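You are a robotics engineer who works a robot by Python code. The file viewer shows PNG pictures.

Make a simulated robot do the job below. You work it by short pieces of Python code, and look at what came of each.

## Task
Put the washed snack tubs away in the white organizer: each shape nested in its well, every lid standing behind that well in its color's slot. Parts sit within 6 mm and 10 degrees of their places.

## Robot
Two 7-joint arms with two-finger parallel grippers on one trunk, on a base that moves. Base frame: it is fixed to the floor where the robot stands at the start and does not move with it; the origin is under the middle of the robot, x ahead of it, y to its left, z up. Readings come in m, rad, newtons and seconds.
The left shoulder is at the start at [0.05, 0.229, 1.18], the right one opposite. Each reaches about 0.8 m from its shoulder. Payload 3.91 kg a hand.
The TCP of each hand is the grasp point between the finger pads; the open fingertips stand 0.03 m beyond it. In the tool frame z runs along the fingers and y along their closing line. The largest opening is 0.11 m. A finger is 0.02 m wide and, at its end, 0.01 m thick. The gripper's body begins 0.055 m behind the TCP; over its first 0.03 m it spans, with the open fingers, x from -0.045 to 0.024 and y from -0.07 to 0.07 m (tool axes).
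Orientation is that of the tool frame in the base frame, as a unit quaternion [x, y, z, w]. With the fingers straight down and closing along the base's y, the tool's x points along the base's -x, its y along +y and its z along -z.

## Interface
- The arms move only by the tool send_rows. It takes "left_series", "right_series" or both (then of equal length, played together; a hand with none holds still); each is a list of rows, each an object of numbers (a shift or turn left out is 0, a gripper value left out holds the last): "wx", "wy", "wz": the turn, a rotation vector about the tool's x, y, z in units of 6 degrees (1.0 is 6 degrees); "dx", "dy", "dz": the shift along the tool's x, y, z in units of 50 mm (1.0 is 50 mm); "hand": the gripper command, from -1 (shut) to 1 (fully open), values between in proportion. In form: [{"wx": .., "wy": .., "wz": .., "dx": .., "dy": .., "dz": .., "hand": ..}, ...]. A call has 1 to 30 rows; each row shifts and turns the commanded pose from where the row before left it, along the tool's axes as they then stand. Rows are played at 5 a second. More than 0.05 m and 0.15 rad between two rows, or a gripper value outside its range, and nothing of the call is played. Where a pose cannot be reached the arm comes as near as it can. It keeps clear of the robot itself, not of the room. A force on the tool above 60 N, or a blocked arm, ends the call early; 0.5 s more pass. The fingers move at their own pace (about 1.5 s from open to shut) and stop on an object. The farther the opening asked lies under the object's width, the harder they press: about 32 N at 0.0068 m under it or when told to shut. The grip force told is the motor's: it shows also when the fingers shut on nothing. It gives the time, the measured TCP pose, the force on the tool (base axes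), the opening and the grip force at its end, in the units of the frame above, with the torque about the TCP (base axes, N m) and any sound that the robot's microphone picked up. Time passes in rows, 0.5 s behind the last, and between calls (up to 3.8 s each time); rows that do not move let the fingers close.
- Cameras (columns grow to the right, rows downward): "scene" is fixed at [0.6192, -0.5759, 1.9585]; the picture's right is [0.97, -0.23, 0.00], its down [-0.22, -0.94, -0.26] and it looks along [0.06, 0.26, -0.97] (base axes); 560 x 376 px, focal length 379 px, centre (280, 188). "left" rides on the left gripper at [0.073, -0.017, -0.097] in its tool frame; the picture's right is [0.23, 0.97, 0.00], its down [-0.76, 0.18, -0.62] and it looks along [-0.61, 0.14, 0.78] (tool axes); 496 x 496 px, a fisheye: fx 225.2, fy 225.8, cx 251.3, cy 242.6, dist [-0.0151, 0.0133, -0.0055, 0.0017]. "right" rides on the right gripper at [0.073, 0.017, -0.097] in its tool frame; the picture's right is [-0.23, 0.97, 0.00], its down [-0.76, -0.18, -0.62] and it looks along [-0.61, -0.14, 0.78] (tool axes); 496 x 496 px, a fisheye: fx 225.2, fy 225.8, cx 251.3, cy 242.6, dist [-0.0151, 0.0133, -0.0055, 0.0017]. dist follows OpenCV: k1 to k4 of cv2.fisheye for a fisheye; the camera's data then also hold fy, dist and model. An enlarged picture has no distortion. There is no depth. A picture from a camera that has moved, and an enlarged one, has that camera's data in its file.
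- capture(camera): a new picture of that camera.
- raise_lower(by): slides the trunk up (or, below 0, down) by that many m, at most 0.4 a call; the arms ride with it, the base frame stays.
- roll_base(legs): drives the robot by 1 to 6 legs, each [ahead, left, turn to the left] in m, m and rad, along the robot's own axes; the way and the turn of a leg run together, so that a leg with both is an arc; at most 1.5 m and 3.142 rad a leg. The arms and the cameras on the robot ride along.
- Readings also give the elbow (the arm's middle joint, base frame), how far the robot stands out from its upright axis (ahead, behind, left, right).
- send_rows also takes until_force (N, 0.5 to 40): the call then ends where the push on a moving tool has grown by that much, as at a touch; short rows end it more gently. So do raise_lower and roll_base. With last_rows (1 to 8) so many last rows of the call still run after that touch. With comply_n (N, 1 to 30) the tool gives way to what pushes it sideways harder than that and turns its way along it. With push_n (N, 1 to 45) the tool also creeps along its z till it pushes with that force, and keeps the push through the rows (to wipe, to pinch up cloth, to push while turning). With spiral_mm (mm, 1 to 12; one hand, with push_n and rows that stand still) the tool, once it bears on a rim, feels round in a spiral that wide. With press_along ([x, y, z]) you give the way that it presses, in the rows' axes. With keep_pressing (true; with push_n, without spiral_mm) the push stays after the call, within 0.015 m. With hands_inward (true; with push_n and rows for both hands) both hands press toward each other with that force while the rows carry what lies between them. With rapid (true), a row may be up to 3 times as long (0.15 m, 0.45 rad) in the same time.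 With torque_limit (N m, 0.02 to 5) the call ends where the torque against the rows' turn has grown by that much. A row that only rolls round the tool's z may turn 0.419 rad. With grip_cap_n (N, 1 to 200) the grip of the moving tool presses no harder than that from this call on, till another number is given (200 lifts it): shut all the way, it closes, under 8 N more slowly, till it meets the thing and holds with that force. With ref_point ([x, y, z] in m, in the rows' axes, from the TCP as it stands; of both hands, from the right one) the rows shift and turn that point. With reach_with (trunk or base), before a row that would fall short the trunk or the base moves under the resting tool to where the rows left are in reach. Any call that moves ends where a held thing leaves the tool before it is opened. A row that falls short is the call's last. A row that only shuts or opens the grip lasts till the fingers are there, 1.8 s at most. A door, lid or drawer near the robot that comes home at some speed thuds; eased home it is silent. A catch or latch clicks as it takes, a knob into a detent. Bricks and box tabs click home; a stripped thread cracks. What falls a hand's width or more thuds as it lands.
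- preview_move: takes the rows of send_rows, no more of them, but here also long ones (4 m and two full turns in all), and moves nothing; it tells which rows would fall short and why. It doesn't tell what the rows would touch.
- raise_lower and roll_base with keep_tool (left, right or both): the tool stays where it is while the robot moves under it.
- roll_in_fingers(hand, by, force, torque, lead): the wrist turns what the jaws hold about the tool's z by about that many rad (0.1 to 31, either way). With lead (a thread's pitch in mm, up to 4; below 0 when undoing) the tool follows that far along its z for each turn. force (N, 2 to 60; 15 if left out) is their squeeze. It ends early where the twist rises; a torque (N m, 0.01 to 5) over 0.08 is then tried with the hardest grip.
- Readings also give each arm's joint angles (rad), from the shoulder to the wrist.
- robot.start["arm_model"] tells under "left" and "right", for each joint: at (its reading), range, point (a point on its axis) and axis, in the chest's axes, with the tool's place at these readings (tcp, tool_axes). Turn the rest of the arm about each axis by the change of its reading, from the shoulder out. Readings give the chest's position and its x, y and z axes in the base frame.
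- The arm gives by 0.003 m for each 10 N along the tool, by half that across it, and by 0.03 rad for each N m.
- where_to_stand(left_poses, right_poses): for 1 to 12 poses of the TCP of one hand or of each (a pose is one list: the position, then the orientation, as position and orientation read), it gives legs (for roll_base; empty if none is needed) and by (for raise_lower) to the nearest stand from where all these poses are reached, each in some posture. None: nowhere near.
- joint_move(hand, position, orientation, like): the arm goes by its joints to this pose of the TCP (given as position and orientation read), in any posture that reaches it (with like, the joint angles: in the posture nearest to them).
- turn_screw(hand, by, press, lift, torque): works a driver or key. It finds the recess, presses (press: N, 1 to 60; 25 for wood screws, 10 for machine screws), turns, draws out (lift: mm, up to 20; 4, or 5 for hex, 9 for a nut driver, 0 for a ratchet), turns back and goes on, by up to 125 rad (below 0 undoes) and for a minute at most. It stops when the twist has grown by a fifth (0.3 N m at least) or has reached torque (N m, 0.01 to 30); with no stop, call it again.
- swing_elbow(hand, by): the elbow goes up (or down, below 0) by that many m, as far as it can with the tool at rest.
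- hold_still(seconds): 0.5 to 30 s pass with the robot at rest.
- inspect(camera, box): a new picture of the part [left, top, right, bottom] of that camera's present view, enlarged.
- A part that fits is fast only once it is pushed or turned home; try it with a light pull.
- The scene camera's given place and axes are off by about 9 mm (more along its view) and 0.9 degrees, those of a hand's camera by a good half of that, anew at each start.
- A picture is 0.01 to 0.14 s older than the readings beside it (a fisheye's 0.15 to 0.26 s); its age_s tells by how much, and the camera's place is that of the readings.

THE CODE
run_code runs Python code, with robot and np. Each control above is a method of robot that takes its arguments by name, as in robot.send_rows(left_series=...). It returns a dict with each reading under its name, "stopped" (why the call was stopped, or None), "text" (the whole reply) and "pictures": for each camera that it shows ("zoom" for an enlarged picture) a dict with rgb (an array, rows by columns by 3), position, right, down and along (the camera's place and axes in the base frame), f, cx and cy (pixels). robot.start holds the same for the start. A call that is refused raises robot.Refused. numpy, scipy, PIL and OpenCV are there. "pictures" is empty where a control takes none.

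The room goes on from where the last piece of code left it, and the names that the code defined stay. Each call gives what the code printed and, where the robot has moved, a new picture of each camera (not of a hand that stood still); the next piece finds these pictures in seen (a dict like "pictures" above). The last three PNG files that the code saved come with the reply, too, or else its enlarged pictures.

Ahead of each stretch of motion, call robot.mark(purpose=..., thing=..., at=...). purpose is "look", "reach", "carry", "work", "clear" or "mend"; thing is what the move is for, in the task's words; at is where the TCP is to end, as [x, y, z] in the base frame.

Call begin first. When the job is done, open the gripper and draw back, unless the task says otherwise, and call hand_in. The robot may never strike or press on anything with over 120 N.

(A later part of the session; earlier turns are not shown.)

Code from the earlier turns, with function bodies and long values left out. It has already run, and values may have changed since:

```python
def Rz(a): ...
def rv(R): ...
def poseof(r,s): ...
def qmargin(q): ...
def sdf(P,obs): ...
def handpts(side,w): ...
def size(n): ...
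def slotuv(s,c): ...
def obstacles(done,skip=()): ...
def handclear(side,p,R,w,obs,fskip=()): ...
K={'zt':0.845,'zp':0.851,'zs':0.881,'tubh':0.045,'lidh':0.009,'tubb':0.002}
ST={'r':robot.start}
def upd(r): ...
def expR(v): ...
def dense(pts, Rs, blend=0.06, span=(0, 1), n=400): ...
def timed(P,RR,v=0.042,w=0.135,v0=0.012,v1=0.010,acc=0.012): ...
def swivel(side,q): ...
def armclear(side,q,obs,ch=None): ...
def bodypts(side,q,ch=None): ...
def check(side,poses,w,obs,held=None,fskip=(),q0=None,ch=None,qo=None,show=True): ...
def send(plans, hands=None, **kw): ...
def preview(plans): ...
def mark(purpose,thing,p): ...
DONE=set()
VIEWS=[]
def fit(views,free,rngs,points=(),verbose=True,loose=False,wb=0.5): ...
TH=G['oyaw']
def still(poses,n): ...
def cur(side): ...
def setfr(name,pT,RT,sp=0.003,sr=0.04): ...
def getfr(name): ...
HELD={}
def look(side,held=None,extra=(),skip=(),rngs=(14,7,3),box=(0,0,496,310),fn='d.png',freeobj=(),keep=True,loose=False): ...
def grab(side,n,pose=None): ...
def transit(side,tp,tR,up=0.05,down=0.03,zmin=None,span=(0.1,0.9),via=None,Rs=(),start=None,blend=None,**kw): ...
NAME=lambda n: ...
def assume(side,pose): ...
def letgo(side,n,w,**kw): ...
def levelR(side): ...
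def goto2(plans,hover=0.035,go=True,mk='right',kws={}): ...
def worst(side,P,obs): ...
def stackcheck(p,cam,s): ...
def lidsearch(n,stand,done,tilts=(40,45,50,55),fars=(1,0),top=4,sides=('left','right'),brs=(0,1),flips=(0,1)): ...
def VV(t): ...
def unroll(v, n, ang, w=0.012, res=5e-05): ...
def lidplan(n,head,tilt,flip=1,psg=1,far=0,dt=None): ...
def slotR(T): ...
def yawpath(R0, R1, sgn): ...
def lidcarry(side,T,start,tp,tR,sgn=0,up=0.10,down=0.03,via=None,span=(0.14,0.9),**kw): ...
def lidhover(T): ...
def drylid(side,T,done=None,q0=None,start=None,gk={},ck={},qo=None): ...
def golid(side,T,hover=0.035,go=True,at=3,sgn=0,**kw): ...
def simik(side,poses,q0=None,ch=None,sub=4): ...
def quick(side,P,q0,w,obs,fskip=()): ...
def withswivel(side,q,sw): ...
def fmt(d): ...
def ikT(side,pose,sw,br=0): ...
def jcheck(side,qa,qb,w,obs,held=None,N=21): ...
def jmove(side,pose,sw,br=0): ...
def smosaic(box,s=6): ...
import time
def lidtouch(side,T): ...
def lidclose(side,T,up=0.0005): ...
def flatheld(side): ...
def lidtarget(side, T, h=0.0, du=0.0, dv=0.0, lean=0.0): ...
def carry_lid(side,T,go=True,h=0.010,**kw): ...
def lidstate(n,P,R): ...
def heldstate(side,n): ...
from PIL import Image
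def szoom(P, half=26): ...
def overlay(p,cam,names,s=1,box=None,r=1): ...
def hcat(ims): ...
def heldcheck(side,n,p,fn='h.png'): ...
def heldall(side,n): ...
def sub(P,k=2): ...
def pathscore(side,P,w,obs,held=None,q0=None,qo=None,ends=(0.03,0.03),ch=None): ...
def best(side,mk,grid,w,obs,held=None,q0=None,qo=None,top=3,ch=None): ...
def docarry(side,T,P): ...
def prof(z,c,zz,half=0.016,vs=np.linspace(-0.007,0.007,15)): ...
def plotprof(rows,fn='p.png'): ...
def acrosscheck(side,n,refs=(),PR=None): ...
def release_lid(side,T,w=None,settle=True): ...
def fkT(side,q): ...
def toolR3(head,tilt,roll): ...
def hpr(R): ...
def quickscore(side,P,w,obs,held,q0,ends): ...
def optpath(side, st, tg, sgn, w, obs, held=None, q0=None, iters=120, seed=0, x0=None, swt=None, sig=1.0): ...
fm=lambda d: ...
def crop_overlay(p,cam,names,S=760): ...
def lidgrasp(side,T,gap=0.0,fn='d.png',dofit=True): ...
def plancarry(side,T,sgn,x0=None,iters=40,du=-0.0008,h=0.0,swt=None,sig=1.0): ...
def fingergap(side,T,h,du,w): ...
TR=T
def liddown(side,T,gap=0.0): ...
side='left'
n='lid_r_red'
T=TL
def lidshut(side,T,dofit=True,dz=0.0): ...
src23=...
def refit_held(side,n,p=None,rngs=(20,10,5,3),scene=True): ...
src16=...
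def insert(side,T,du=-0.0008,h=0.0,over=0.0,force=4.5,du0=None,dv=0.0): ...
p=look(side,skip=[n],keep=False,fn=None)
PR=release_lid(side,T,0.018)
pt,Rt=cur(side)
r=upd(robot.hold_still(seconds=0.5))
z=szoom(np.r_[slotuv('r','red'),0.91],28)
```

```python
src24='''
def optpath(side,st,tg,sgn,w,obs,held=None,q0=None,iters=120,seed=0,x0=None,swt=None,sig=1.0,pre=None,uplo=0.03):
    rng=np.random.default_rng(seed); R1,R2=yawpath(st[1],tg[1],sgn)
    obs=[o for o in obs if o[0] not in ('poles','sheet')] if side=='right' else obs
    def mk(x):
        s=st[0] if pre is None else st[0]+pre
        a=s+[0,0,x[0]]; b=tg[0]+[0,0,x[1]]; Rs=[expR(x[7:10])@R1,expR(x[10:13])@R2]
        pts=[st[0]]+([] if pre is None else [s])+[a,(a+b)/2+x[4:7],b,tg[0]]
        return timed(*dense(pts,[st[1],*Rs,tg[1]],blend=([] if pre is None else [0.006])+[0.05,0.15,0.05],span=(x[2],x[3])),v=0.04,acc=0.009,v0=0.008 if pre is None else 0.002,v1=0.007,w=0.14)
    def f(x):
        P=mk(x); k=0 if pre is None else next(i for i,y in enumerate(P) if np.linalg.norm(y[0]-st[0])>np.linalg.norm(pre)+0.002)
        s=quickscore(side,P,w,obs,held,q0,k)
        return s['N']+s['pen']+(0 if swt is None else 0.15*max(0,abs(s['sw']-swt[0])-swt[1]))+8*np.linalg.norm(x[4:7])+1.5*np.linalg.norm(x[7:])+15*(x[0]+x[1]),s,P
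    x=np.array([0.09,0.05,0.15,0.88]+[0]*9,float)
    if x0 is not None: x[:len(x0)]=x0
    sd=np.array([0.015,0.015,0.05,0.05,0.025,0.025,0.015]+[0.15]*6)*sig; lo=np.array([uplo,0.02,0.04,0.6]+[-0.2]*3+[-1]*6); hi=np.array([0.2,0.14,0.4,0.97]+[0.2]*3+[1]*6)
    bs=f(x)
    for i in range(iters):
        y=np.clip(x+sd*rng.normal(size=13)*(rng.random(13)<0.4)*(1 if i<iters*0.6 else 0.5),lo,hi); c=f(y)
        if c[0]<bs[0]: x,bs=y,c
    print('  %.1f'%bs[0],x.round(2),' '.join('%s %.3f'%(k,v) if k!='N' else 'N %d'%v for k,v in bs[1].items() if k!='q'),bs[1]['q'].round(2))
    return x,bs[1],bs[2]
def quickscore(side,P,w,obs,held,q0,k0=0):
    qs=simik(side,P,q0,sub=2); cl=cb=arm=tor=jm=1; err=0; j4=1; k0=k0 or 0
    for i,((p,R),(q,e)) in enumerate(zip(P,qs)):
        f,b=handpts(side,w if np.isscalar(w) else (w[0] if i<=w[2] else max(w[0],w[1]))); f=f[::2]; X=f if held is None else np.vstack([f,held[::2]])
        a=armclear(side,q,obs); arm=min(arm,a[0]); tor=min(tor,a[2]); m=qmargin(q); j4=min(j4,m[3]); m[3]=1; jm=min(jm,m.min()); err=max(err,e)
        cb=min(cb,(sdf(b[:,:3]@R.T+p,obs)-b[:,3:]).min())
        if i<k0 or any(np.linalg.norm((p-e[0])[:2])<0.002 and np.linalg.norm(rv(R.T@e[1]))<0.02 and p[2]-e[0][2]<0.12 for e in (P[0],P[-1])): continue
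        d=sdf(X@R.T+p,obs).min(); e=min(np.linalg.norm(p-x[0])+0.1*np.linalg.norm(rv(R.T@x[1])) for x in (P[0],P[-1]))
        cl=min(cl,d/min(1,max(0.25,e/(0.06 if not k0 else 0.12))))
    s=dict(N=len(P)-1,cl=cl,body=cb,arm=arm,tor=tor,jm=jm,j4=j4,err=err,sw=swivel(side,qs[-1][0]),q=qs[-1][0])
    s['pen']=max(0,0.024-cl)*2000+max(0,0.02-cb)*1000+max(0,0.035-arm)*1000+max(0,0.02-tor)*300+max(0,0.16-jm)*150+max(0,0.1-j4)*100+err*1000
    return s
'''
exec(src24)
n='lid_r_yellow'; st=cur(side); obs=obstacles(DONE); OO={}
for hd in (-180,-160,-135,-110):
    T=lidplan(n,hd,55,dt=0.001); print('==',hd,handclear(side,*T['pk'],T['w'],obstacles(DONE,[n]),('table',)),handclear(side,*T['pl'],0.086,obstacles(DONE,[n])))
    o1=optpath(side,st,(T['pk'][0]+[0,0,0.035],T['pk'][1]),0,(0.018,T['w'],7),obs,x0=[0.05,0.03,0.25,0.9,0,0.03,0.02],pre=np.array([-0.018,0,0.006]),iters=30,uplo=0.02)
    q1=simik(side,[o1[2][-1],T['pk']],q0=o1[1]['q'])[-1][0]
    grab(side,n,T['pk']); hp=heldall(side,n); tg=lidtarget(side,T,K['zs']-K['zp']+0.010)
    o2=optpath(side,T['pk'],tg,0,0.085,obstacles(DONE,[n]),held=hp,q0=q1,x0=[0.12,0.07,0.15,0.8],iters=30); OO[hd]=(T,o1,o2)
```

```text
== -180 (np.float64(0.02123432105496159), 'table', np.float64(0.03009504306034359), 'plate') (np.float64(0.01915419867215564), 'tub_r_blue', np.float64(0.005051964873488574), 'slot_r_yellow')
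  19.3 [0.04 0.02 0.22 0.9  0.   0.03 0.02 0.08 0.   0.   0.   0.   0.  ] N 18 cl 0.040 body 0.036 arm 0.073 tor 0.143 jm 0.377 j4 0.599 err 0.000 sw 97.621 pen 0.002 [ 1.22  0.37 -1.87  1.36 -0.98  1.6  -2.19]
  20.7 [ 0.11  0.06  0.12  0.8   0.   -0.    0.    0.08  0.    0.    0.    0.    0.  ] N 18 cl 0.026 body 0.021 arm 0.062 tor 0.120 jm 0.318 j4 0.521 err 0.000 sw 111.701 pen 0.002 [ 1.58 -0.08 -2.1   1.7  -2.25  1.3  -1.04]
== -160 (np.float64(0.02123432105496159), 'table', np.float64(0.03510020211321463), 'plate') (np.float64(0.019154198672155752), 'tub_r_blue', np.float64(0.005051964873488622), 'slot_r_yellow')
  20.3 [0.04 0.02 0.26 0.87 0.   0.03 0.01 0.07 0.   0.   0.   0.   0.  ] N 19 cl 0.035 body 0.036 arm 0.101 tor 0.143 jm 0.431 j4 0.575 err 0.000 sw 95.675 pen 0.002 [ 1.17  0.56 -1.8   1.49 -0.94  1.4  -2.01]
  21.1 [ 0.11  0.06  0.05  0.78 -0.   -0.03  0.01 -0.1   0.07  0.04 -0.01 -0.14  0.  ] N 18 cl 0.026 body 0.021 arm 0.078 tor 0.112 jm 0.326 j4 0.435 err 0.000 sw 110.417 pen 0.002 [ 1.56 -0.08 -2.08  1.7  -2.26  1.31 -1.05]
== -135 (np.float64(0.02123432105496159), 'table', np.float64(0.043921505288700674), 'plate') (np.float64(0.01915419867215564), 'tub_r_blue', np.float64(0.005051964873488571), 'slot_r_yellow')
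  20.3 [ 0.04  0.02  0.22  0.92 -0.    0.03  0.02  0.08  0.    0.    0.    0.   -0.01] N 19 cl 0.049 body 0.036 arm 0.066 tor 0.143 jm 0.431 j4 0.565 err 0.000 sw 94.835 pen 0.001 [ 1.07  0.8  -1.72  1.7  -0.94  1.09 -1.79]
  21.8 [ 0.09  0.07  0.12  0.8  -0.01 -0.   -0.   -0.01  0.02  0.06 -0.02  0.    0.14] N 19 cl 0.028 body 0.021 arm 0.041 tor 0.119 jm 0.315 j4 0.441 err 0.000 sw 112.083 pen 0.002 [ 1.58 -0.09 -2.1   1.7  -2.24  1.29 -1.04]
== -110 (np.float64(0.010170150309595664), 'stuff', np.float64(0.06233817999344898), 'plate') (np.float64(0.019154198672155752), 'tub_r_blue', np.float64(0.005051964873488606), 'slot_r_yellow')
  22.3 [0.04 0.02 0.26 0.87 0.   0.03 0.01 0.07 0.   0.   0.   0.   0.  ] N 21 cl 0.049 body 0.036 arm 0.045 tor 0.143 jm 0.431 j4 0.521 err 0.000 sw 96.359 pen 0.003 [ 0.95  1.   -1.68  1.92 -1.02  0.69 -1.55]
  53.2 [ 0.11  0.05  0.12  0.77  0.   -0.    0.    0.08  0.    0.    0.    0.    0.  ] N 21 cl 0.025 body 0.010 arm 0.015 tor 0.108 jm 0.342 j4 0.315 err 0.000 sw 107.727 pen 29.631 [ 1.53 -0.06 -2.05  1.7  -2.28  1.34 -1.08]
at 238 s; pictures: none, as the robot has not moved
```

```python
T=TL=lidplan(n,-165,55,dt=0.001)
o1=optpath(side,st,(T['pk'][0]+[0,0,0.035],T['pk'][1]),0,(0.018,T['w'],7),obs,x0=OO[-160][1][0],pre=np.array([-0.018,0,0.006]),iters=10,uplo=0.02)
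P=o1[2]; q,rec=check(side,P,T['w'],obs); print([round(r_[0][2],3) for r_ in rec]); print([np.round((p_[0]-P[0][0])*1000) for p_ in P[:8]],[round(np.degrees(np.linalg.norm(rv(p_[1]@P[0][1].T)))) for p_ in P[:8]])
if preview({side:P})=='every row is in reach':
    mark('reach',NAME(n),T['pk'][0]); r=send({side:still(P,3)},{side:{7:T['w']}})
    p=look(side,freeobj=[n])
```

```text
20.3 [0.04 0.02 0.26 0.87 0.   0.03 0.01 0.07 0.   0.   0.   0.   0.  ] N 19 cl 0.034 body 0.036 arm 0.107 tor 0.143 jm 0.431 j4 0.578 err 0.000 sw 96.088 pen 0.002 [ 1.18  0.51 -1.82  1.46 -0.95  1.46 -2.05]
left 19 rows | body 0.036 tub_r_blue@0 | fing -0.004 lid_r_red@0 | arm 0.107 stuff@19 | torso 0.143 @0 | other 0.207 @2 | jm 0.431 q5@1 | err 0.000
   swivel [109, 109, 106, 102, 97, 95, 95] 95 q_end [ 1.18  0.51 -1.81  1.46 -0.95  1.46 -2.05]
[np.float64(-0.004), np.float64(0.001), np.float64(0.013), np.float64(0.014), np.float64(0.028), np.float64(0.041), np.float64(0.037), np.float64(0.031), np.float64(0.029), np.float64(0.033), np.float64(0.037), np.float64(0.041), np.float64(0.045), np.float64(0.05), np.float64(0.049), np.float64(0.046), np.float64(0.044), np.float64(0.046), np.float64(0.036), np.float64(0.029)]
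[array([0., 0., 0.]), array([-5.,  0.,  2.]), array([-17.,   0.,   8.]), array([-18.,   0.,  30.]), array([-32.,  16.,  43.]), array([-44.,  29.,  43.]), array([-53.,  38.,  40.]), array([-61.,  47.,  38.])] [0, 0, 0, 0, 1, 9, 16, 24]
  preview: every row is in reach
t 242.1 stopped: None chest [0.256  0.1122 1.27  ] ["left joints allow a turn about the tool's z of: [1.047, -5.411]"]
  left p [0.5661 0.1856 0.9117] F [-0.8, -0.5, -0.6] open 0.0992 grip 0.1 q [ 1.189  0.511 -1.829  1.461 -0.944  1.449 -2.049] sw 97 elbow [0.583  0.4561 1.1582]
   off left [-0.1333 -0.6706 -1.3158] mm [ 0.27 -0.09 -0.18] deg
v51(l) n88 0.15px; 
  tool [0.5667 0.1864 0.9116] vs reading [ 0.5567  0.8379 -0.0788] mm [ 0.03 -0.07  0.18] deg
at 242 s; pictures: scene, left, d.png
```

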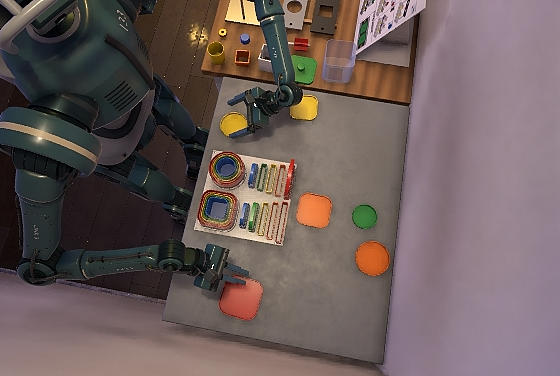

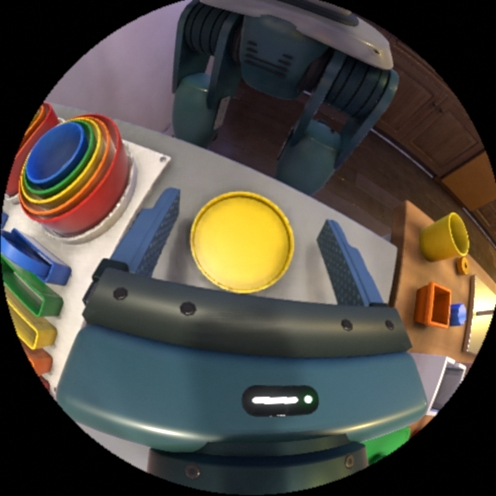

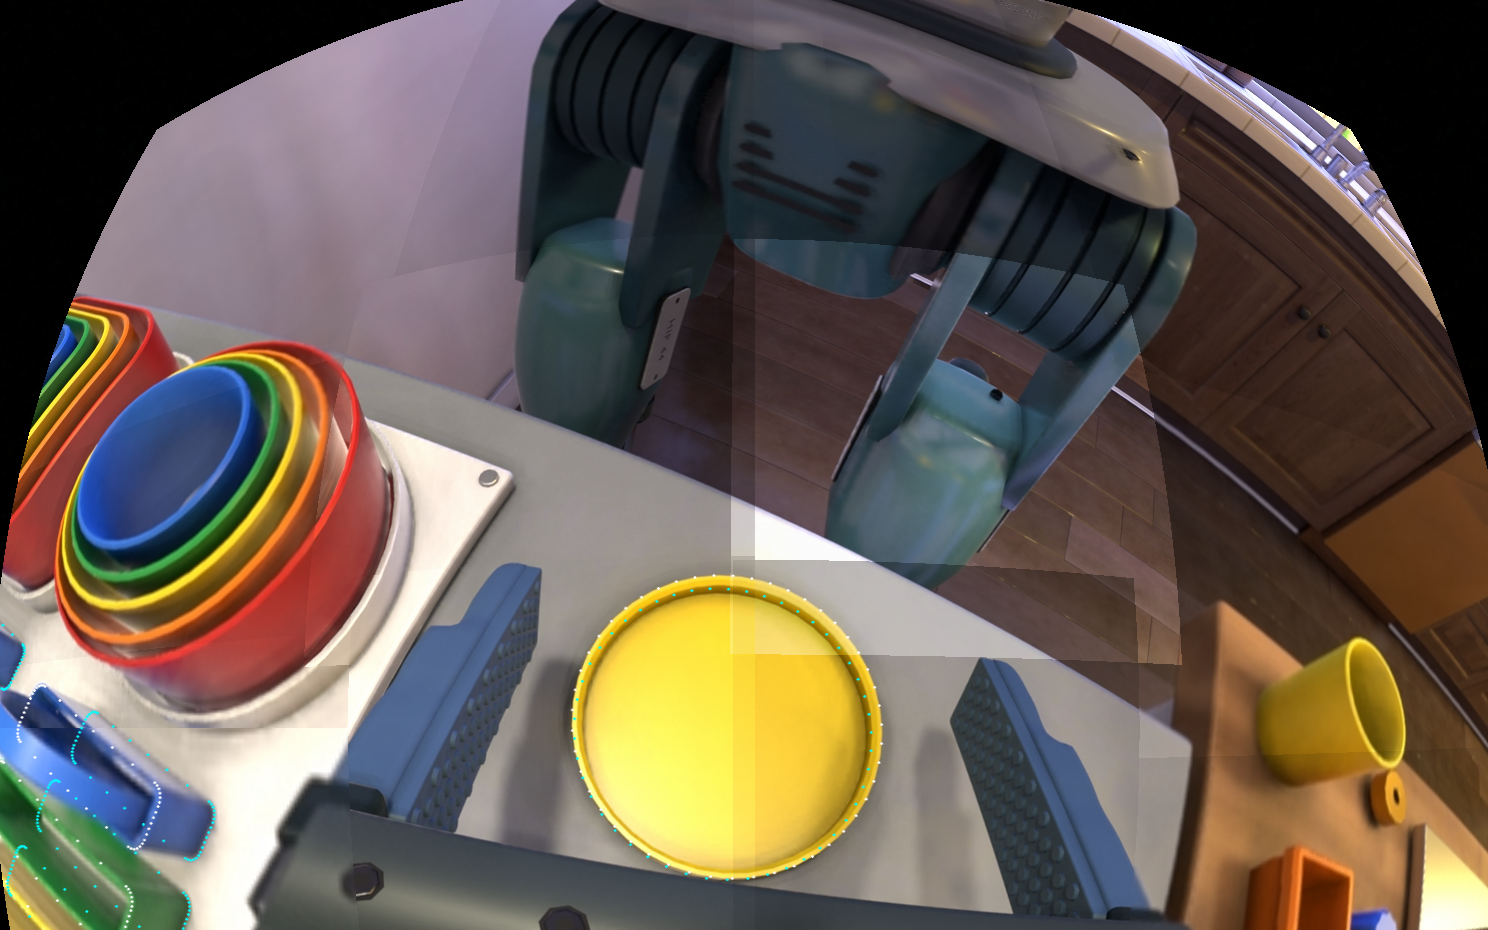

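```python
p=lidgrasp(side,T,gap=0.0)
import shutil; shutil.copy('h.png','g.png')
if abs(ST['r'][side+'_opening']-2*size(n)[0])<0.003:
    o=plancarry(side,T,0,x0=OO[-160][2][0],iters=25,h=0.001)
    if o[1]['pen']<3: r=docarry(side,T,o[2]); z=acrosscheck(side,n,refs=('r_orange',))
```

```text
t 244.9 stopped: None chest [0.256  0.1122 1.27  ] ["left joints allow a turn about the tool's z of: [0.873, -5.411]"]
  left p [0.565  0.1862 0.8757] F [-0.6, -0.2, 0.1] open 0.0842 grip 32.4 q [ 1.117  0.471 -1.834  1.358 -0.969  1.436 -2.122] sw 97 elbow [0.5823 0.446  1.1391]
   off left [-0.6018  0.1281 -1.3158] mm [-0.36  0.18  0.09] deg
   opening 0.0842 lid 0.08557303945104908
   mean F [ 0.1853 -0.1824  0.12  ]

  tool [0.5654 0.1866 0.8763] vs reading [0.5132 0.4799 0.5877] mm [ 0.01  0.04 -0.01] deg
v52(l) n76 0.19px; 
   lid change [-0.3 -0.5 -0.4] [0.1277 0.0691 0.171 ]
   corner rel lid [-0.8 -0.1 -0.4] in hand [-0.0105 -0.0001  0.0288]
  22.0 [ 0.11  0.06  0.05  0.78 -0.   -0.03  0.01 -0.1   0.07  0.04 -0.01 -0.14  0.  ] N 18 cl 0.026 body 0.019 arm 0.079 tor 0.113 jm 0.330 j4 0.450 err 0.000 sw 110.461 pen 0.953 [ 1.57 -0.07 -2.08  1.7  -2.25  1.3  -1.06]
left 19 rows | body 0.019 table@0 | fing -0.001 table@0 | arm 0.079 lid_s_yellow@0 | torso 0.113 @13 | other 0.147 @19 | jm 0.308 q2@19 | err 0.000
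   held -0 8 23 38 52 65 64 59 51 44 40 39 29 25 33 43 34 18 10 -6
   swivel [96, 95, 95, 99, 104, 110, 109] 109 q_end [ 1.49 -0.09 -2.13  1.63 -2.32  1.27 -1.04]
  preview: every row is in reach
t 249.8 stopped: None chest [0.256  0.1122 1.2709] ["left joints allow a turn about the tool's z of: [2.269, -4.538]"]
  left p [0.677  0.0234 0.9557] F [0.4, 0.1, -0.1] open 0.0842 grip 31.6 q [ 1.569 -0.075 -2.087  1.707 -2.255  1.304 -1.054] sw 111 elbow [0.6258 0.2787 1.2613]
   off left [-2.3624  0.5023 -0.7093] mm [ 0.11 -0.23 -0.26] deg
v52(l) n289 0.33px; 
  tool [0.6783 0.023  0.9567] vs reading [ 1.3306 -0.3408  0.9776] mm [-0.1   0.05  0.04] deg
lid_r_yellow: centre du -1.8 dv 0.1 dz 37.8 mm | lean -0.2 yaw -0.2 deg | foot du -1.6
lid_r_yellow: centre du -1.8 dv 0.1 dz 37.8 mm | lean -0.2 yaw -0.2 deg | foot du -1.6
at 250 s; pictures: scene, left, g.png, h.png, p.png
```

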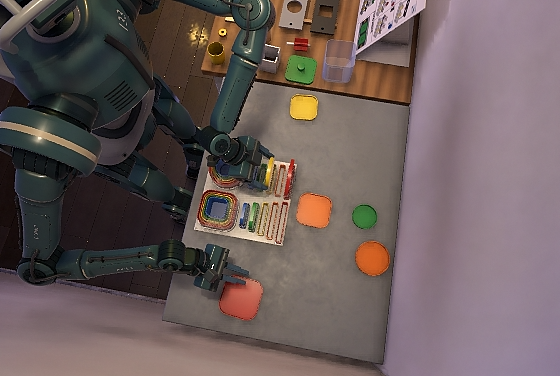

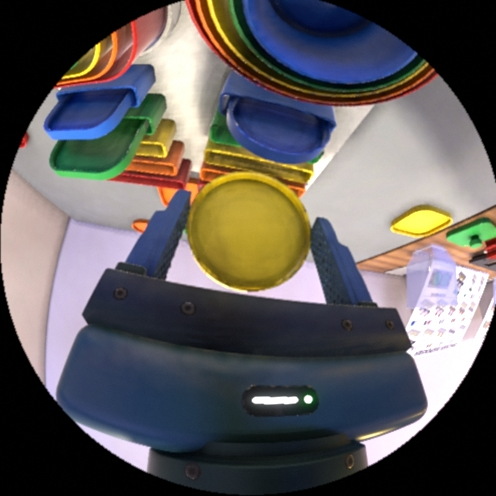

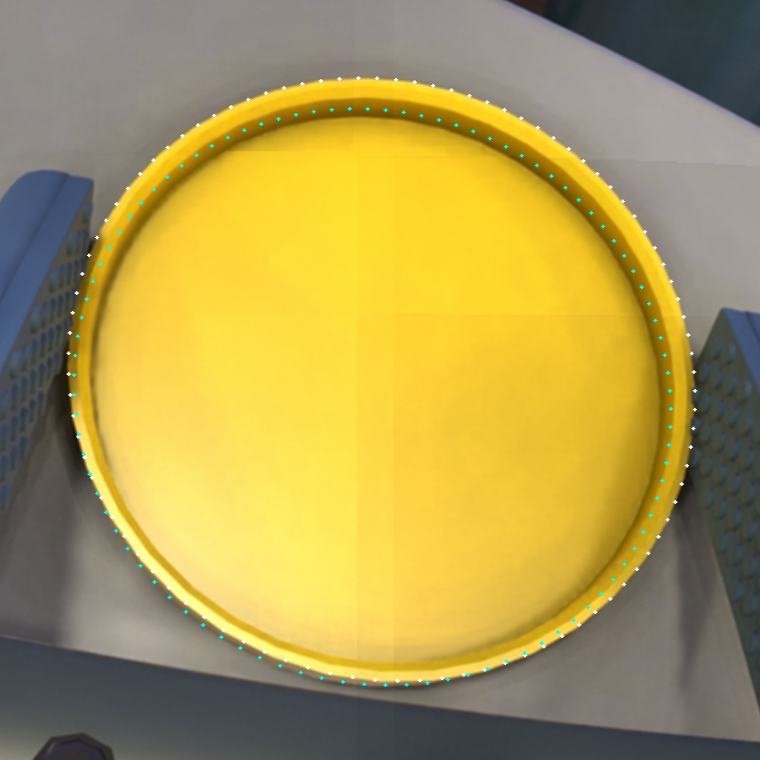

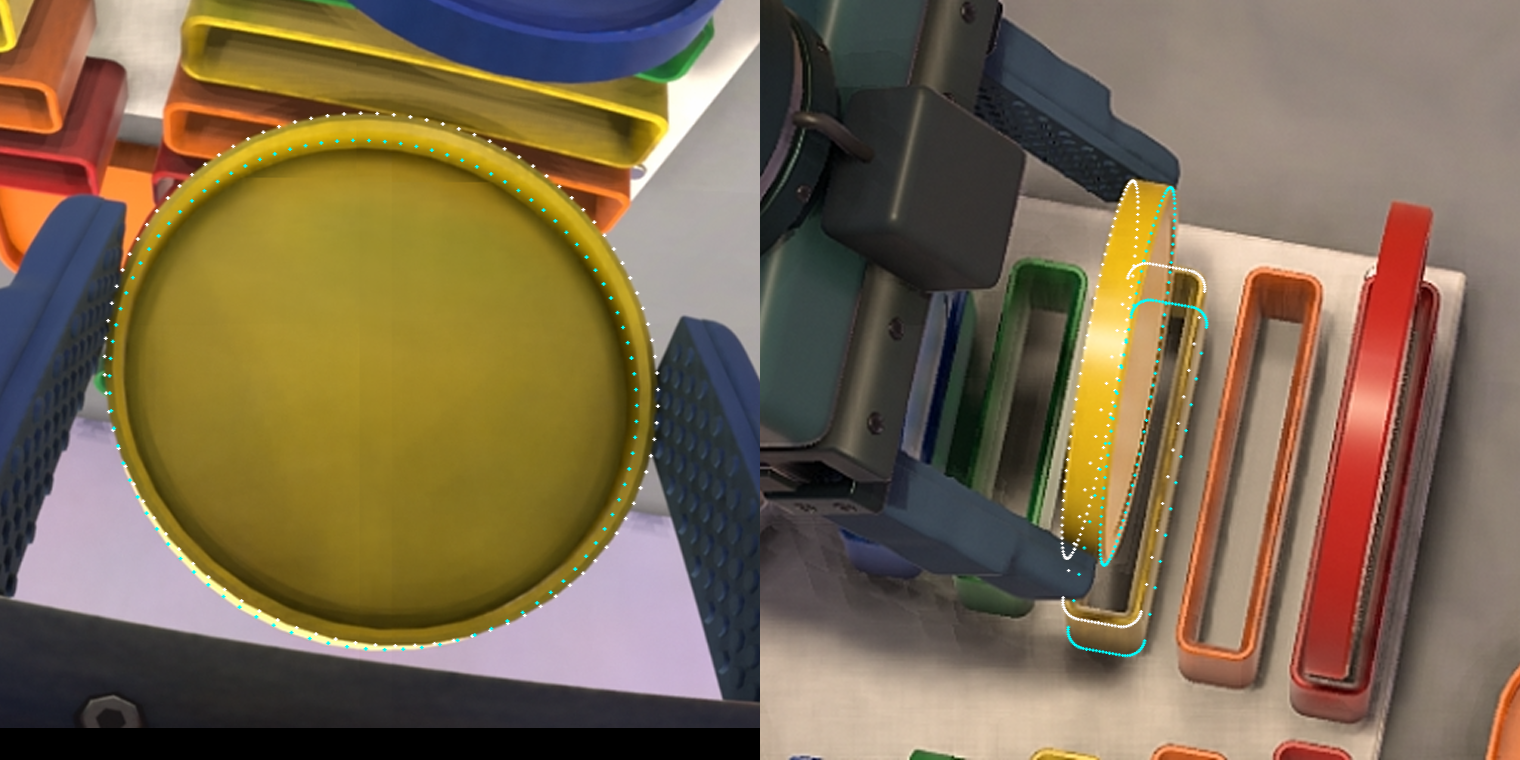

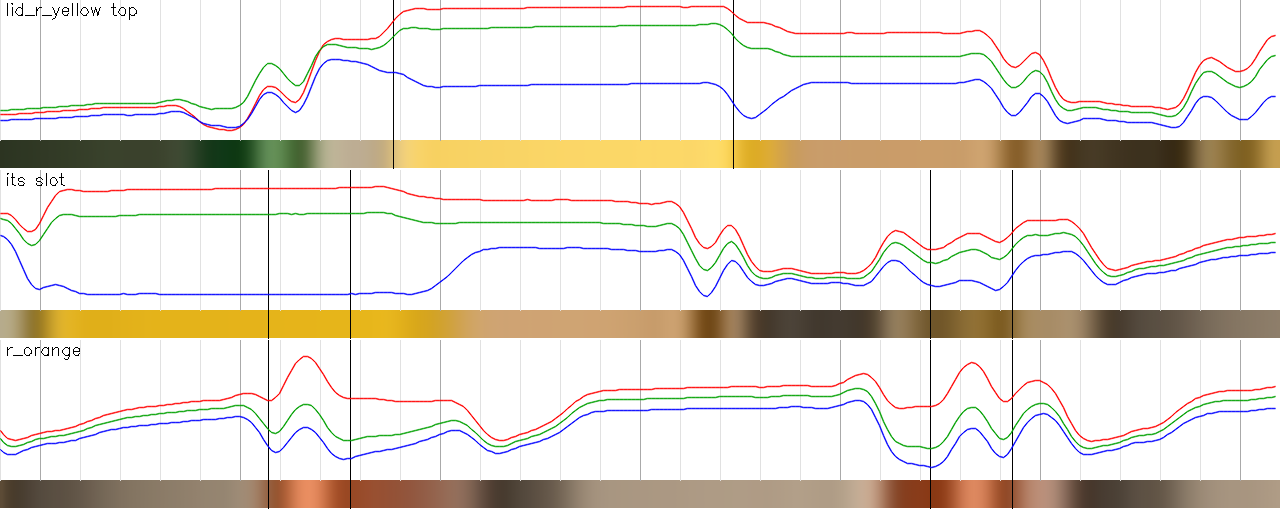

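```python
print([(h,fingergap(side,T,h,-0.0006,0.084)) for h in (0,0.001,0.002)])
r=insert(side,T,du=-0.0006,h=0.0005,force=4.0); print(Rz(-TH)@r[side+'_wrist_force'])
pt,Rt=cur(side); po,Ro=HELD[side]
if not r['stopped'] or lidstate(n,pt+Rt@po,Rt@Ro)[0][2]-size(n)[0]<0.004:
    PR=release_lid(side,T,0.099)
    pt,Rt=cur(side); r=upd(robot.hold_still(seconds=0.5)); assume(side,(pt,Rt))
    z=acrosscheck(side,n,refs=('r_orange',),PR=PR)
    z=szoom(np.r_[slotuv('r','yellow'),0.91],28); Image.fromarray(overlay(z,'scene',[n+'_p'],s=2)).save('h.png')
```

```text
[(0, (np.float64(4.4), 'slot_r_yellow')), (0.001, (np.float64(5.2), 'slot_r_yellow')), (0.002, (np.float64(6.1), 'slot_r_yellow'))]
t 252.4 stopped: None chest [0.256  0.1122 1.2709] ["left joints allow a turn about the tool's z of: [2.269, -4.538]"]
  left p [0.6796 0.0207 0.9193] F [-0.5, -0.5, 0.2] open 0.0842 grip 31.9 q [ 1.492 -0.105 -2.143  1.627 -2.314  1.262 -1.037] sw 111 elbow [0.6241 0.2709 1.2372]
   off left [ 0.0858 -2.1801 -0.1096] mm [ 0.11 -0.23 -0.26] deg
lid_r_yellow: centre du 0.8 dv -2.5 dz 1.4 mm | lean 0.0 yaw -0.0 deg | foot du 0.8
[-0.2668 -0.6548  0.2   ]
t 253.4 stopped: None chest [0.256  0.1122 1.2709] ["left joints allow a turn about the tool's z of: [2.269, -4.538]"]
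  left p [0.6796 0.0205 0.9193] F [0.1, -0.3, -0.5] open 0.0997 grip 0.2 q [ 1.491 -0.108 -2.142  1.623 -2.311  1.267 -1.031] sw 111 elbow [0.6205 0.2686 1.2363]
lid_r_yellow: centre du 0.8 dv -2.5 dz -0.0 mm | lean 0.0 yaw -0.0 deg | foot du 0.8
at 254 s; pictures: scene, left, p.png, h.png
```

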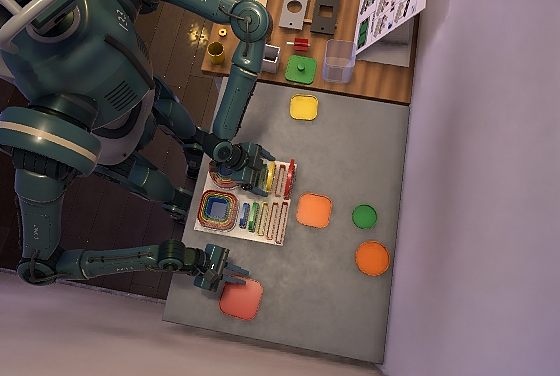

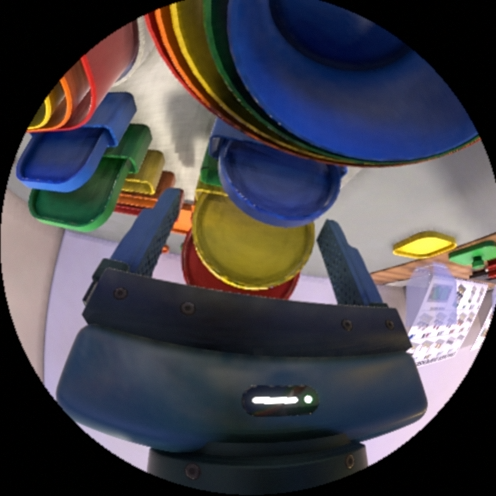

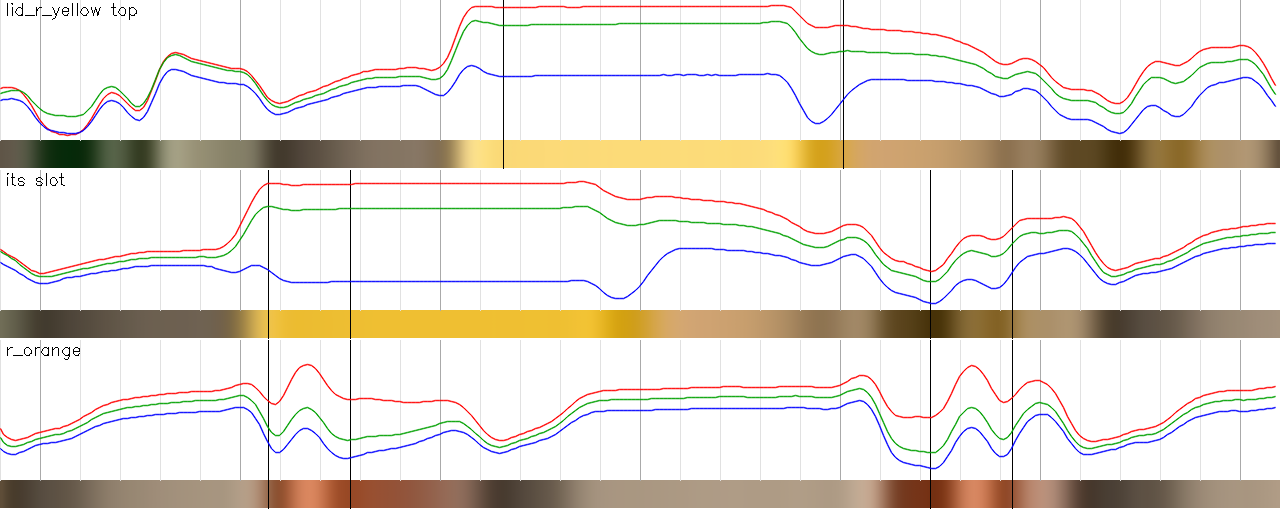

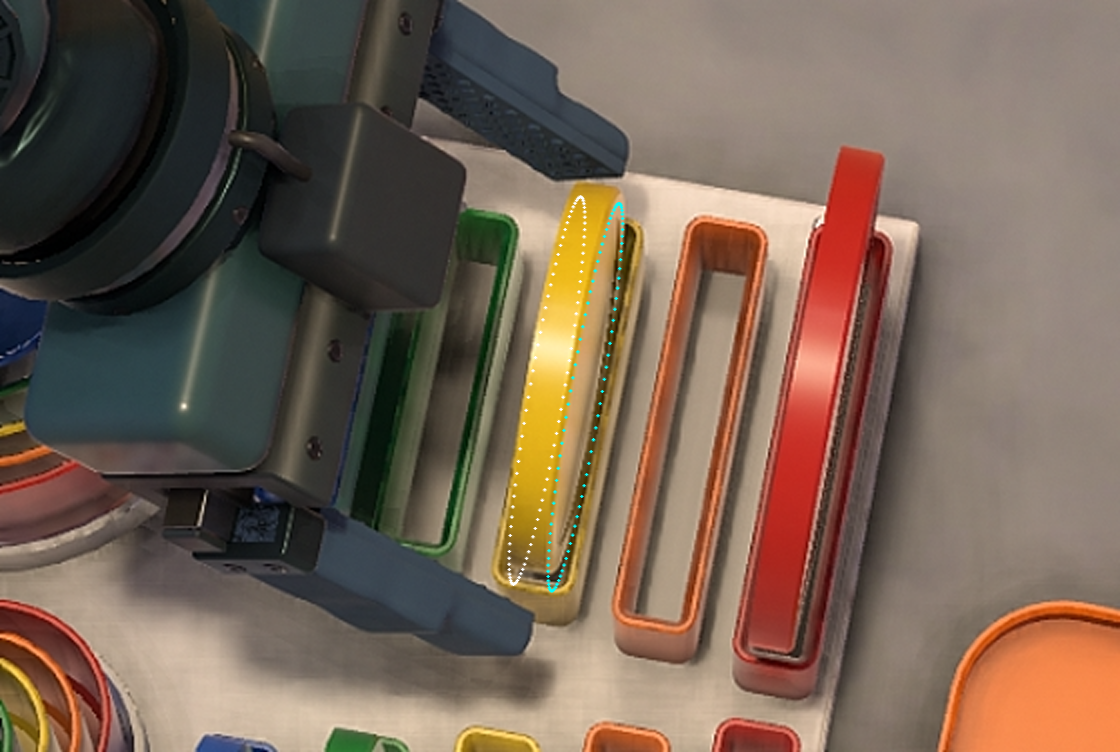

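```python
t0=time.time()
dn0=set(DONE)|{'lid_s_red'}
for stand in [(0.256,0.112,np.radians(h),z) for h,z in ((5,1.27),(10,1.27),(10,1.24),(14,1.27))]:
    print('== stand',np.degrees(stand[2]).round(),stand[3])
    for nm in ('lid_r_green','lid_r_orange','lid_s_orange','lid_s_yellow'):
        res=lidsearch(nm,stand,dn0,tilts=(45,50,55),sides=('right',),brs=(0,),flips=(1,),fars=(0,),top=3)
        print(' ',nm,[[round(float(x[0])),x[2],x[7],x[10],x[11],x[12],x[13],float(x[14]),float(x[15])] for x in res])
print(time.time()-t0)
```

```text
== stand 5.0 1.27
  lid_r_green [[35, 50, 30, (-60, 115), (0, 120), 36, 124, 0.029, 0.014], [16, 50, -15, (50, 135), (0, 120), 38, 124, 0.025, 0.014], [8, 50, 15, (60, 135), (0, 120), 44, 124, 0.025, 0.014]]
  lid_r_orange [[6, 55, 0, (45, 140), (0, 125), 24, 116, 0.021, 0.025]]
  lid_s_orange []
  lid_s_yellow [[37, 50, 5, (15, 105), (0, 115), 66, 128, 0.029, 0.013], [37, 55, 5, (10, 105), (0, 115), 65, 127, 0.021, 0.027]]
== stand 10.0 1.27
  lid_r_green [[40, 50, 30, (30, 115), (-5, 120), 47, 127, 0.029, 0.014], [34, 50, -30, (-45, 135), (-5, 120), 34, 127, 0.029, 0.014], [31, 55, 45, (25, 95), (-5, 120), 30, 127, 0.021, 0.023]]
  lid_r_orange [[32, 50, -15, (-25, 140), (0, 125), 34, 121, 0.029, 0.011], [29, 55, 15, (-60, 105), (0, 125), 31, 120, 0.021, 0.025], [26, 50, 15, (-60, 115), (0, 125), 27, 121, 0.029, 0.011]]
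  lid_s_orange []
  lid_s_yellow [[37, 50, 5, (5, 120), (0, 110), 71, 131, 0.029, 0.013], [37, 55, 5, (5, 120), (0, 110), 71, 130, 0.021, 0.027]]
== stand 10.0 1.24
  lid_r_green [[36, 50, 45, (35, 110), (0, 120), 40, 132, 0.029, 0.014], [25, 50, -30, (45, 135), (0, 120), 43, 132, 0.029, 0.014], [11, 55, 45, (60, 100), (0, 120), 40, 131, 0.021, 0.023]]
  lid_r_orange [[31, 50, 15, (10, 65), (0, 125), 38, 124, 0.029, 0.011], [31, 50, -30, (-60, 140), (0, 125), 32, 124, 0.029, 0.011], [28, 55, 15, (30, 70), (0, 125), 41, 123, 0.021, 0.025]]
  lid_s_orange [[34, 50, -92, (-25, 135), (0, 110), 28, 131, 0.012, 0.019]]
  lid_s_yellow []
== stand 14.0 1.27
  lid_r_green [[41, 50, 45, (-60, 105), (-5, 115), 40, 130, 0.029, 0.014], [40, 50, -30, (25, 135), (-5, 115), 44, 130, 0.029, 0.014], [21, 55, 45, (50, 95), (-5, 120), 40, 130, 0.021, 0.023]]
  lid_r_orange [[38, 50, -15, (20, 140), (0, 120), 43, 123, 0.029, 0.011], [38, 55, 15, (20, 105), (0, 120), 40, 123, 0.021, 0.025], [36, 50, 15, (-60, 120), (0, 120), 38, 123, 0.029, 0.011]]
  lid_s_orange [[36, 50, -92, (-35, 135), (5, 110), 30, 130, 0.012, 0.019]]
  lid_s_yellow [[37, 55, 5, (5, 125), (5, 110), 74, 133, 0.021, 0.027]]
1.8587124347686768
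at 254 s; pictures: none, as the robot has not moved
```

```python
side='left'; st=cur(side); obs=obstacles(DONE)
def chfor(h,z=1.27,u=0.256,v=0.112): return np.array([u,v,z]),Rz(np.radians(h))
for pk_,hp_ in (((0.60,0.33,1.05),(0,10,0)),((0.60,0.36,1.06),(-20,15,0)),((0.58,0.36,1.06),(0,0,0)),((0.63,0.38,1.06),(0,25,0))):
    P=transit(side,np.array(pk_),toolR3(*hp_),start=st,up=0.11,down=0,span=(0.25,1.0))
    q,rec=check(side,P,0.1,obs); ch=chfor(14); B=bodypts(side,q,ch); print('   turned: clearance',(sdf(B[:,:3],obs).min(1)-B[:,3]).min().round(3),[round(r_[0][2],3) for r_ in rec[:8]])
```

```text
left 14 rows | body 0.022 tub_r_blue@0 | fing 0.005 lid_r_yellow@0 | arm 0.110 tub_r_blue@0 | torso 0.116 @0 | other 0.145 @0 | jm 0.084 q4@14 | err 0.000
   swivel [110, 110, 111, 109, 105] 103 q_end [ 1.98  1.14 -2.17  2.43 -1.8   1.26 -1.78]
   turned: clearance 0.074 [np.float64(0.005), np.float64(0.005), np.float64(0.005), np.float64(0.006), np.float64(0.034), np.float64(0.058), np.float64(0.065), np.float64(0.073)]
left 15 rows | body 0.022 tub_r_blue@0 | fing 0.005 lid_r_yellow@0 | arm 0.110 tub_r_blue@0 | torso 0.116 @0 | other 0.145 @0 | jm 0.045 q4@14 | err 0.000
   swivel [110, 110, 111, 111, 106, 99] 99 q_end [ 2.16  1.36 -2.32  2.47 -1.83  1.19 -2.31]
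   turned: clearance 0.048 [np.float64(0.005), np.float64(0.005), np.float64(0.005), np.float64(0.005), np.float64(0.032), np.float64(0.058), np.float64(0.066), np.float64(0.074)]
left 15 rows | body 0.022 tub_r_blue@0 | fing 0.005 lid_r_yellow@0 | arm 0.110 tub_r_blue@0 | torso 0.116 @0 | other 0.145 @0 | jm 0.128 q4@15 | err 0.000
   swivel [110, 110, 110, 108, 103, 100] 100 q_end [ 1.99  1.26 -2.12  2.39 -1.59  1.38 -1.99]
   turned: clearance 0.058 [np.float64(0.005), np.float64(0.005), np.float64(0.005), np.float64(0.006), np.float64(0.033), np.float64(0.059), np.float64(0.067), np.float64(0.076)]
left 16 rows | body 0.022 tub_r_blue@0 | fing 0.005 lid_r_yellow@0 | arm 0.110 tub_r_blue@0 | torso 0.116 @0 | other 0.145 @0 | jm 0.036 q4@14 | err 0.000
   swivel [110, 110, 111, 112, 109, 101] 100 q_end [ 2.14  1.38 -2.35  2.48 -2.1   1.19 -1.89]
   turned: clearance 0.027 [np.float64(0.005), np.float64(0.005), np.float64(0.005), np.float64(0.005), np.float64(0.026), np.float64(0.054), np.float64(0.062), np.float64(0.067)]
at 254 s; pictures: none, as the robot has not moved
```

```python
tp=np.array((0.59,0.33,1.045)); P=transit(side,tp,toolR3(0,-5,0),start=st,up=0.11,down=0,span=(0.25,1.0))
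q,rec=check(side,P,0.1,obs); B=bodypts(side,q,chfor(14)); print((sdf(B[:,:3],obs).min(1)-B[:,3]).min())
if preview({side:P})=='every row is in reach':
    mark('clear','yellow round lid',tp); r=send({side:still(P,2)})
    side='right'; n='lid_s_red'; T=TR; print(T['args'])
    p=look(side,freeobj=[n],keep=False,fn=None)
    p=liddown(side,T,gap=-0.0004)
```

```text
left 15 rows | body 0.022 tub_r_blue@0 | fing 0.005 lid_r_yellow@0 | arm 0.110 tub_r_blue@0 | torso 0.116 @0 | other 0.145 @0 | jm 0.228 q4@15 | err 0.000
   swivel [110, 110, 110, 108, 104, 102] 102 q_end [ 1.89  1.09 -2.07  2.29 -1.52  1.35 -1.94]
0.07334260159556516
  preview: every row is in reach
t 257.6 stopped: None chest [0.2561 0.112  1.2704] ["left joints allow a turn about the tool's z of: [1.047, -4.887]"]
  left p [0.5884 0.3273 1.0449] F [0.8, -0.5, -0.2] open 0.0997 grip 0.1 q [ 1.892  1.089 -2.075  2.295 -1.518  1.342 -1.934] sw 103 elbow [0.4901 0.5936 1.3091]
   off left [-1.6072 -2.6715 -0.1   ] mm [-0.08  0.01 -0.15] deg
(-6, 52, 1, 1, 0, None)
v53(r) n398 0.39px; 
  tool [ 0.6644 -0.2718  0.9216] vs reading [ 2.1481 -0.1223  1.9276] mm [-0.05 -0.03 -0.05] deg
right 8 rows | body 0.027 table@8 | fing 0.083 plate@8 | arm 0.053 wallR@0 | torso 0.140 @8 | other 0.342 @0 | jm 0.444 q7@8 | err 0.000
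   swivel [59, 59, 58] 58 q_end [-0.33  0.71 -0.08  1.94  0.18 -0.65 -2.56]
t 259.9 stopped: None chest [0.2559 0.1122 1.2705] ["right joints allow a turn about the tool's z of: [1.92, -1.571]"]
  right p [ 0.663  -0.2729  0.8803] F [0.4, -0.1, 1.6] open 0.0156 grip 0.1 q [-0.333  0.709 -0.082  1.941  0.175 -0.658 -2.557] sw 58 elbow [ 0.2236 -0.3155  1.0421]
   off right [-0.5172 -1.0466  0.2612] mm [-0.23  0.31 -0.04] deg
   mean F [-0.1499 -0.2367  0.6   ]
v53(r) n376 0.32px; 
  tool [ 0.664  -0.2724  0.8803] vs reading [0.9457 0.5513 0.035 ] mm [-0.07 -0.1  -0.11] deg
   corner along -6.007455004359496 across 52.768359209900176 (rim 54.9) height 2.345108655509298
at 260 s; pictures: scene, right, left, d.png
```

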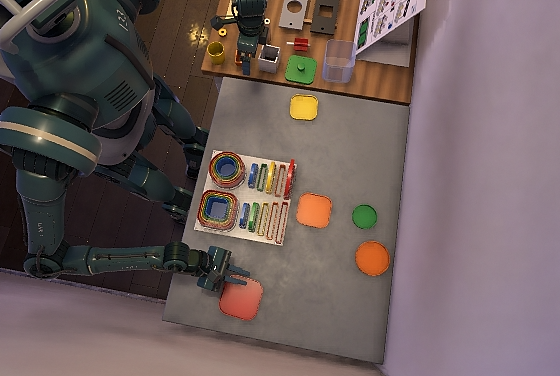

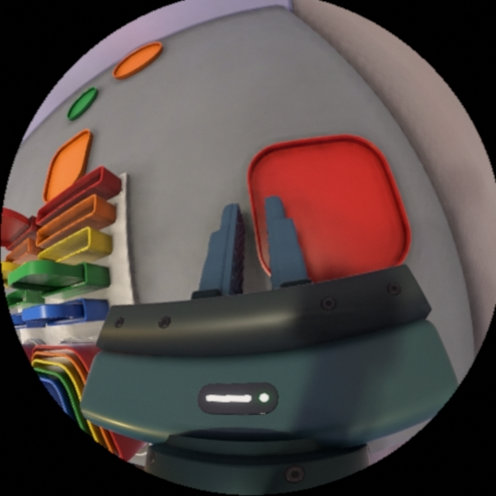

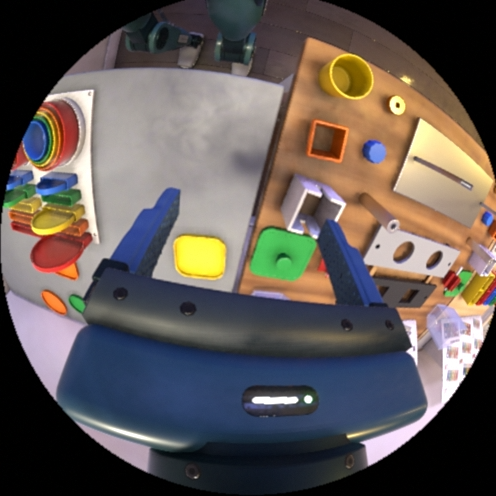

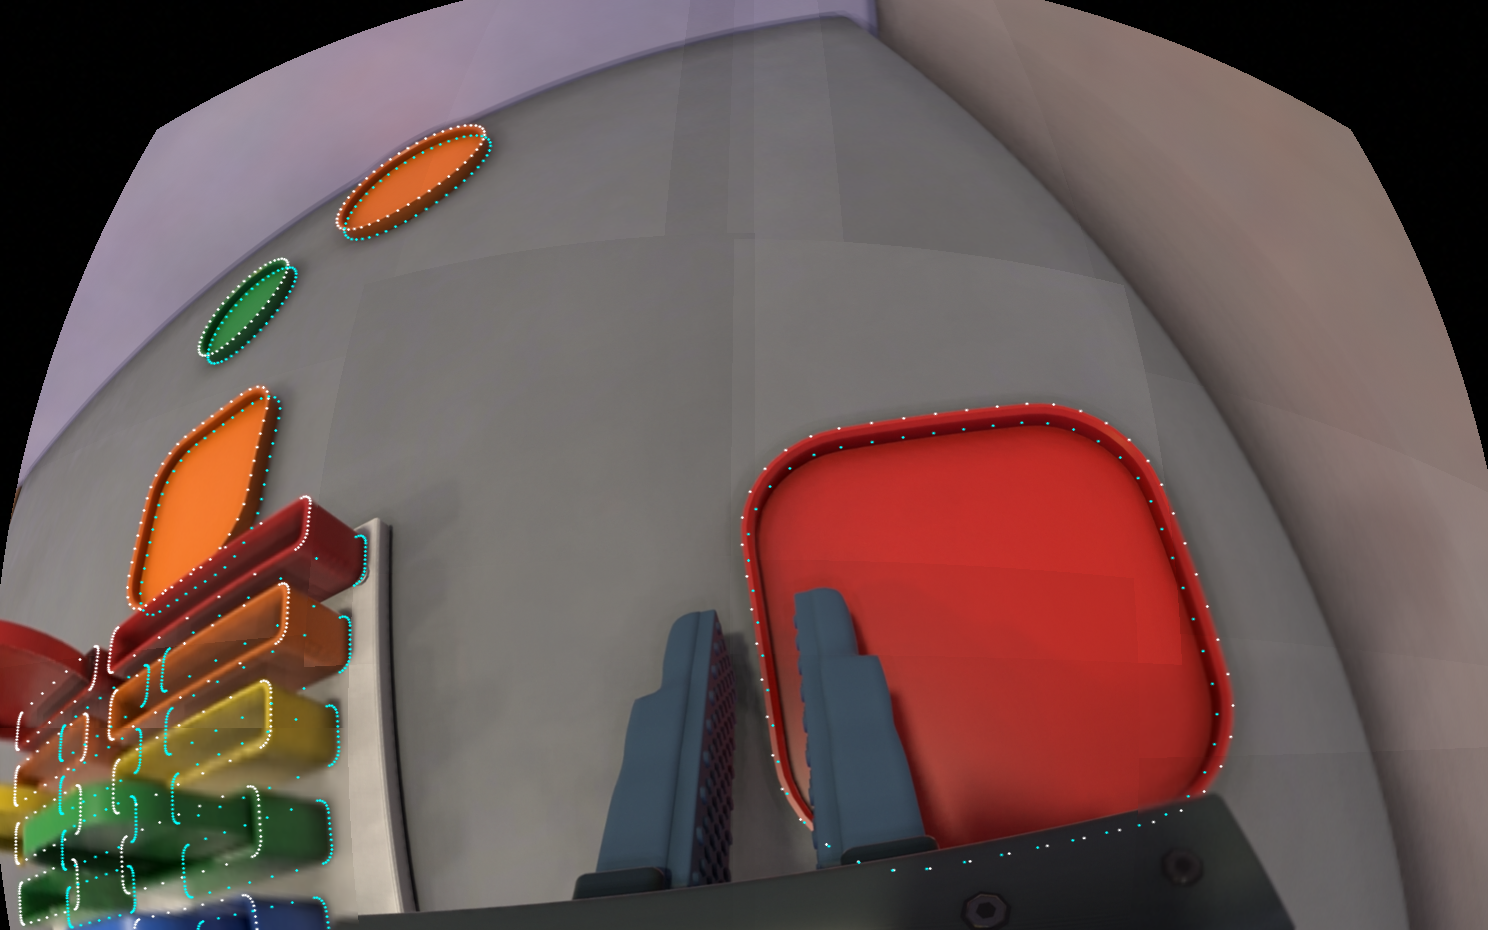

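```python
p=lidshut(side,T,dz=0.0)
o=plancarry(side,T,1,x0=o2[0] if False else [0.12,0.04,0.07,0.95,0.06,-0.02,0.03,0.68,0.07,0.18,0.,-0.04,0.27],iters=60,h=0.001)
```

```text
t 260.5 stopped: None chest [0.2558 0.1124 1.2705] ["right joints allow a turn about the tool's z of: [1.92, -1.571]"]
  right p [ 0.6631 -0.2729  0.8803] F [-0.1, -0.5, 3.2] open 0.001 grip 31.6 q [-0.333  0.707 -0.082  1.941  0.171 -0.654 -2.557] sw 58 elbow [ 0.2236 -0.3155  1.0421]
   off right [-0.8536 -0.5125 -0.035 ] mm [-0.02 -0.01  0.07] deg
   mean F [0.5947 0.1853 2.96  ] opening 0.0012
v53(r) n294 0.36px; 
  tool [ 0.6639 -0.2726  0.8803] vs reading [ 0.7349  0.2632 -0.0066] mm [ 0.02  0.04 -0.14] deg
v53(r) n61 0.14px; 
   lid change [-0.1  0.6 -0.1 -0.8 -1.   2.2] [ 0.3916  0.2027  0.2116  8.3952 11.9808  8.3274] z -0.04337768124063057 normal [-0.0009  0.0008  1.    ]
   corner height 2.342627572061051
  32.2 [ 0.12  0.05  0.04  0.95  0.08 -0.04  0.04  0.52  0.07  0.18  0.11 -0.04  0.19] N 28 cl 0.026 body 0.027 arm 0.041 tor 0.046 jm 0.366 j4 0.409 err 0.000 sw 1.459 pen 0.001 [ 0.15  0.03  0.04  2.03  0.09 -1.52 -0.07]
right 29 rows | body 0.027 table@0 | fing 0.002 table@0 | arm 0.041 wallR@7 | torso 0.040 @29 | other 0.342 @0 | jm 0.365 q6@24 | err 0.000
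   held -0 8 17 22 26 29 31 32 34 36 38 41 44 48 54 60 66 64 57 51 48 50 52 47 30 19 15 14 10 -6
   swivel [58, 59, 57, 50, 43, 35, 26, 17, 7, 1] 1 q_end [ 0.09  0.02  0.05  1.97  0.08 -1.39 -0.09]
at 261 s; pictures: scene, right, h.png
```

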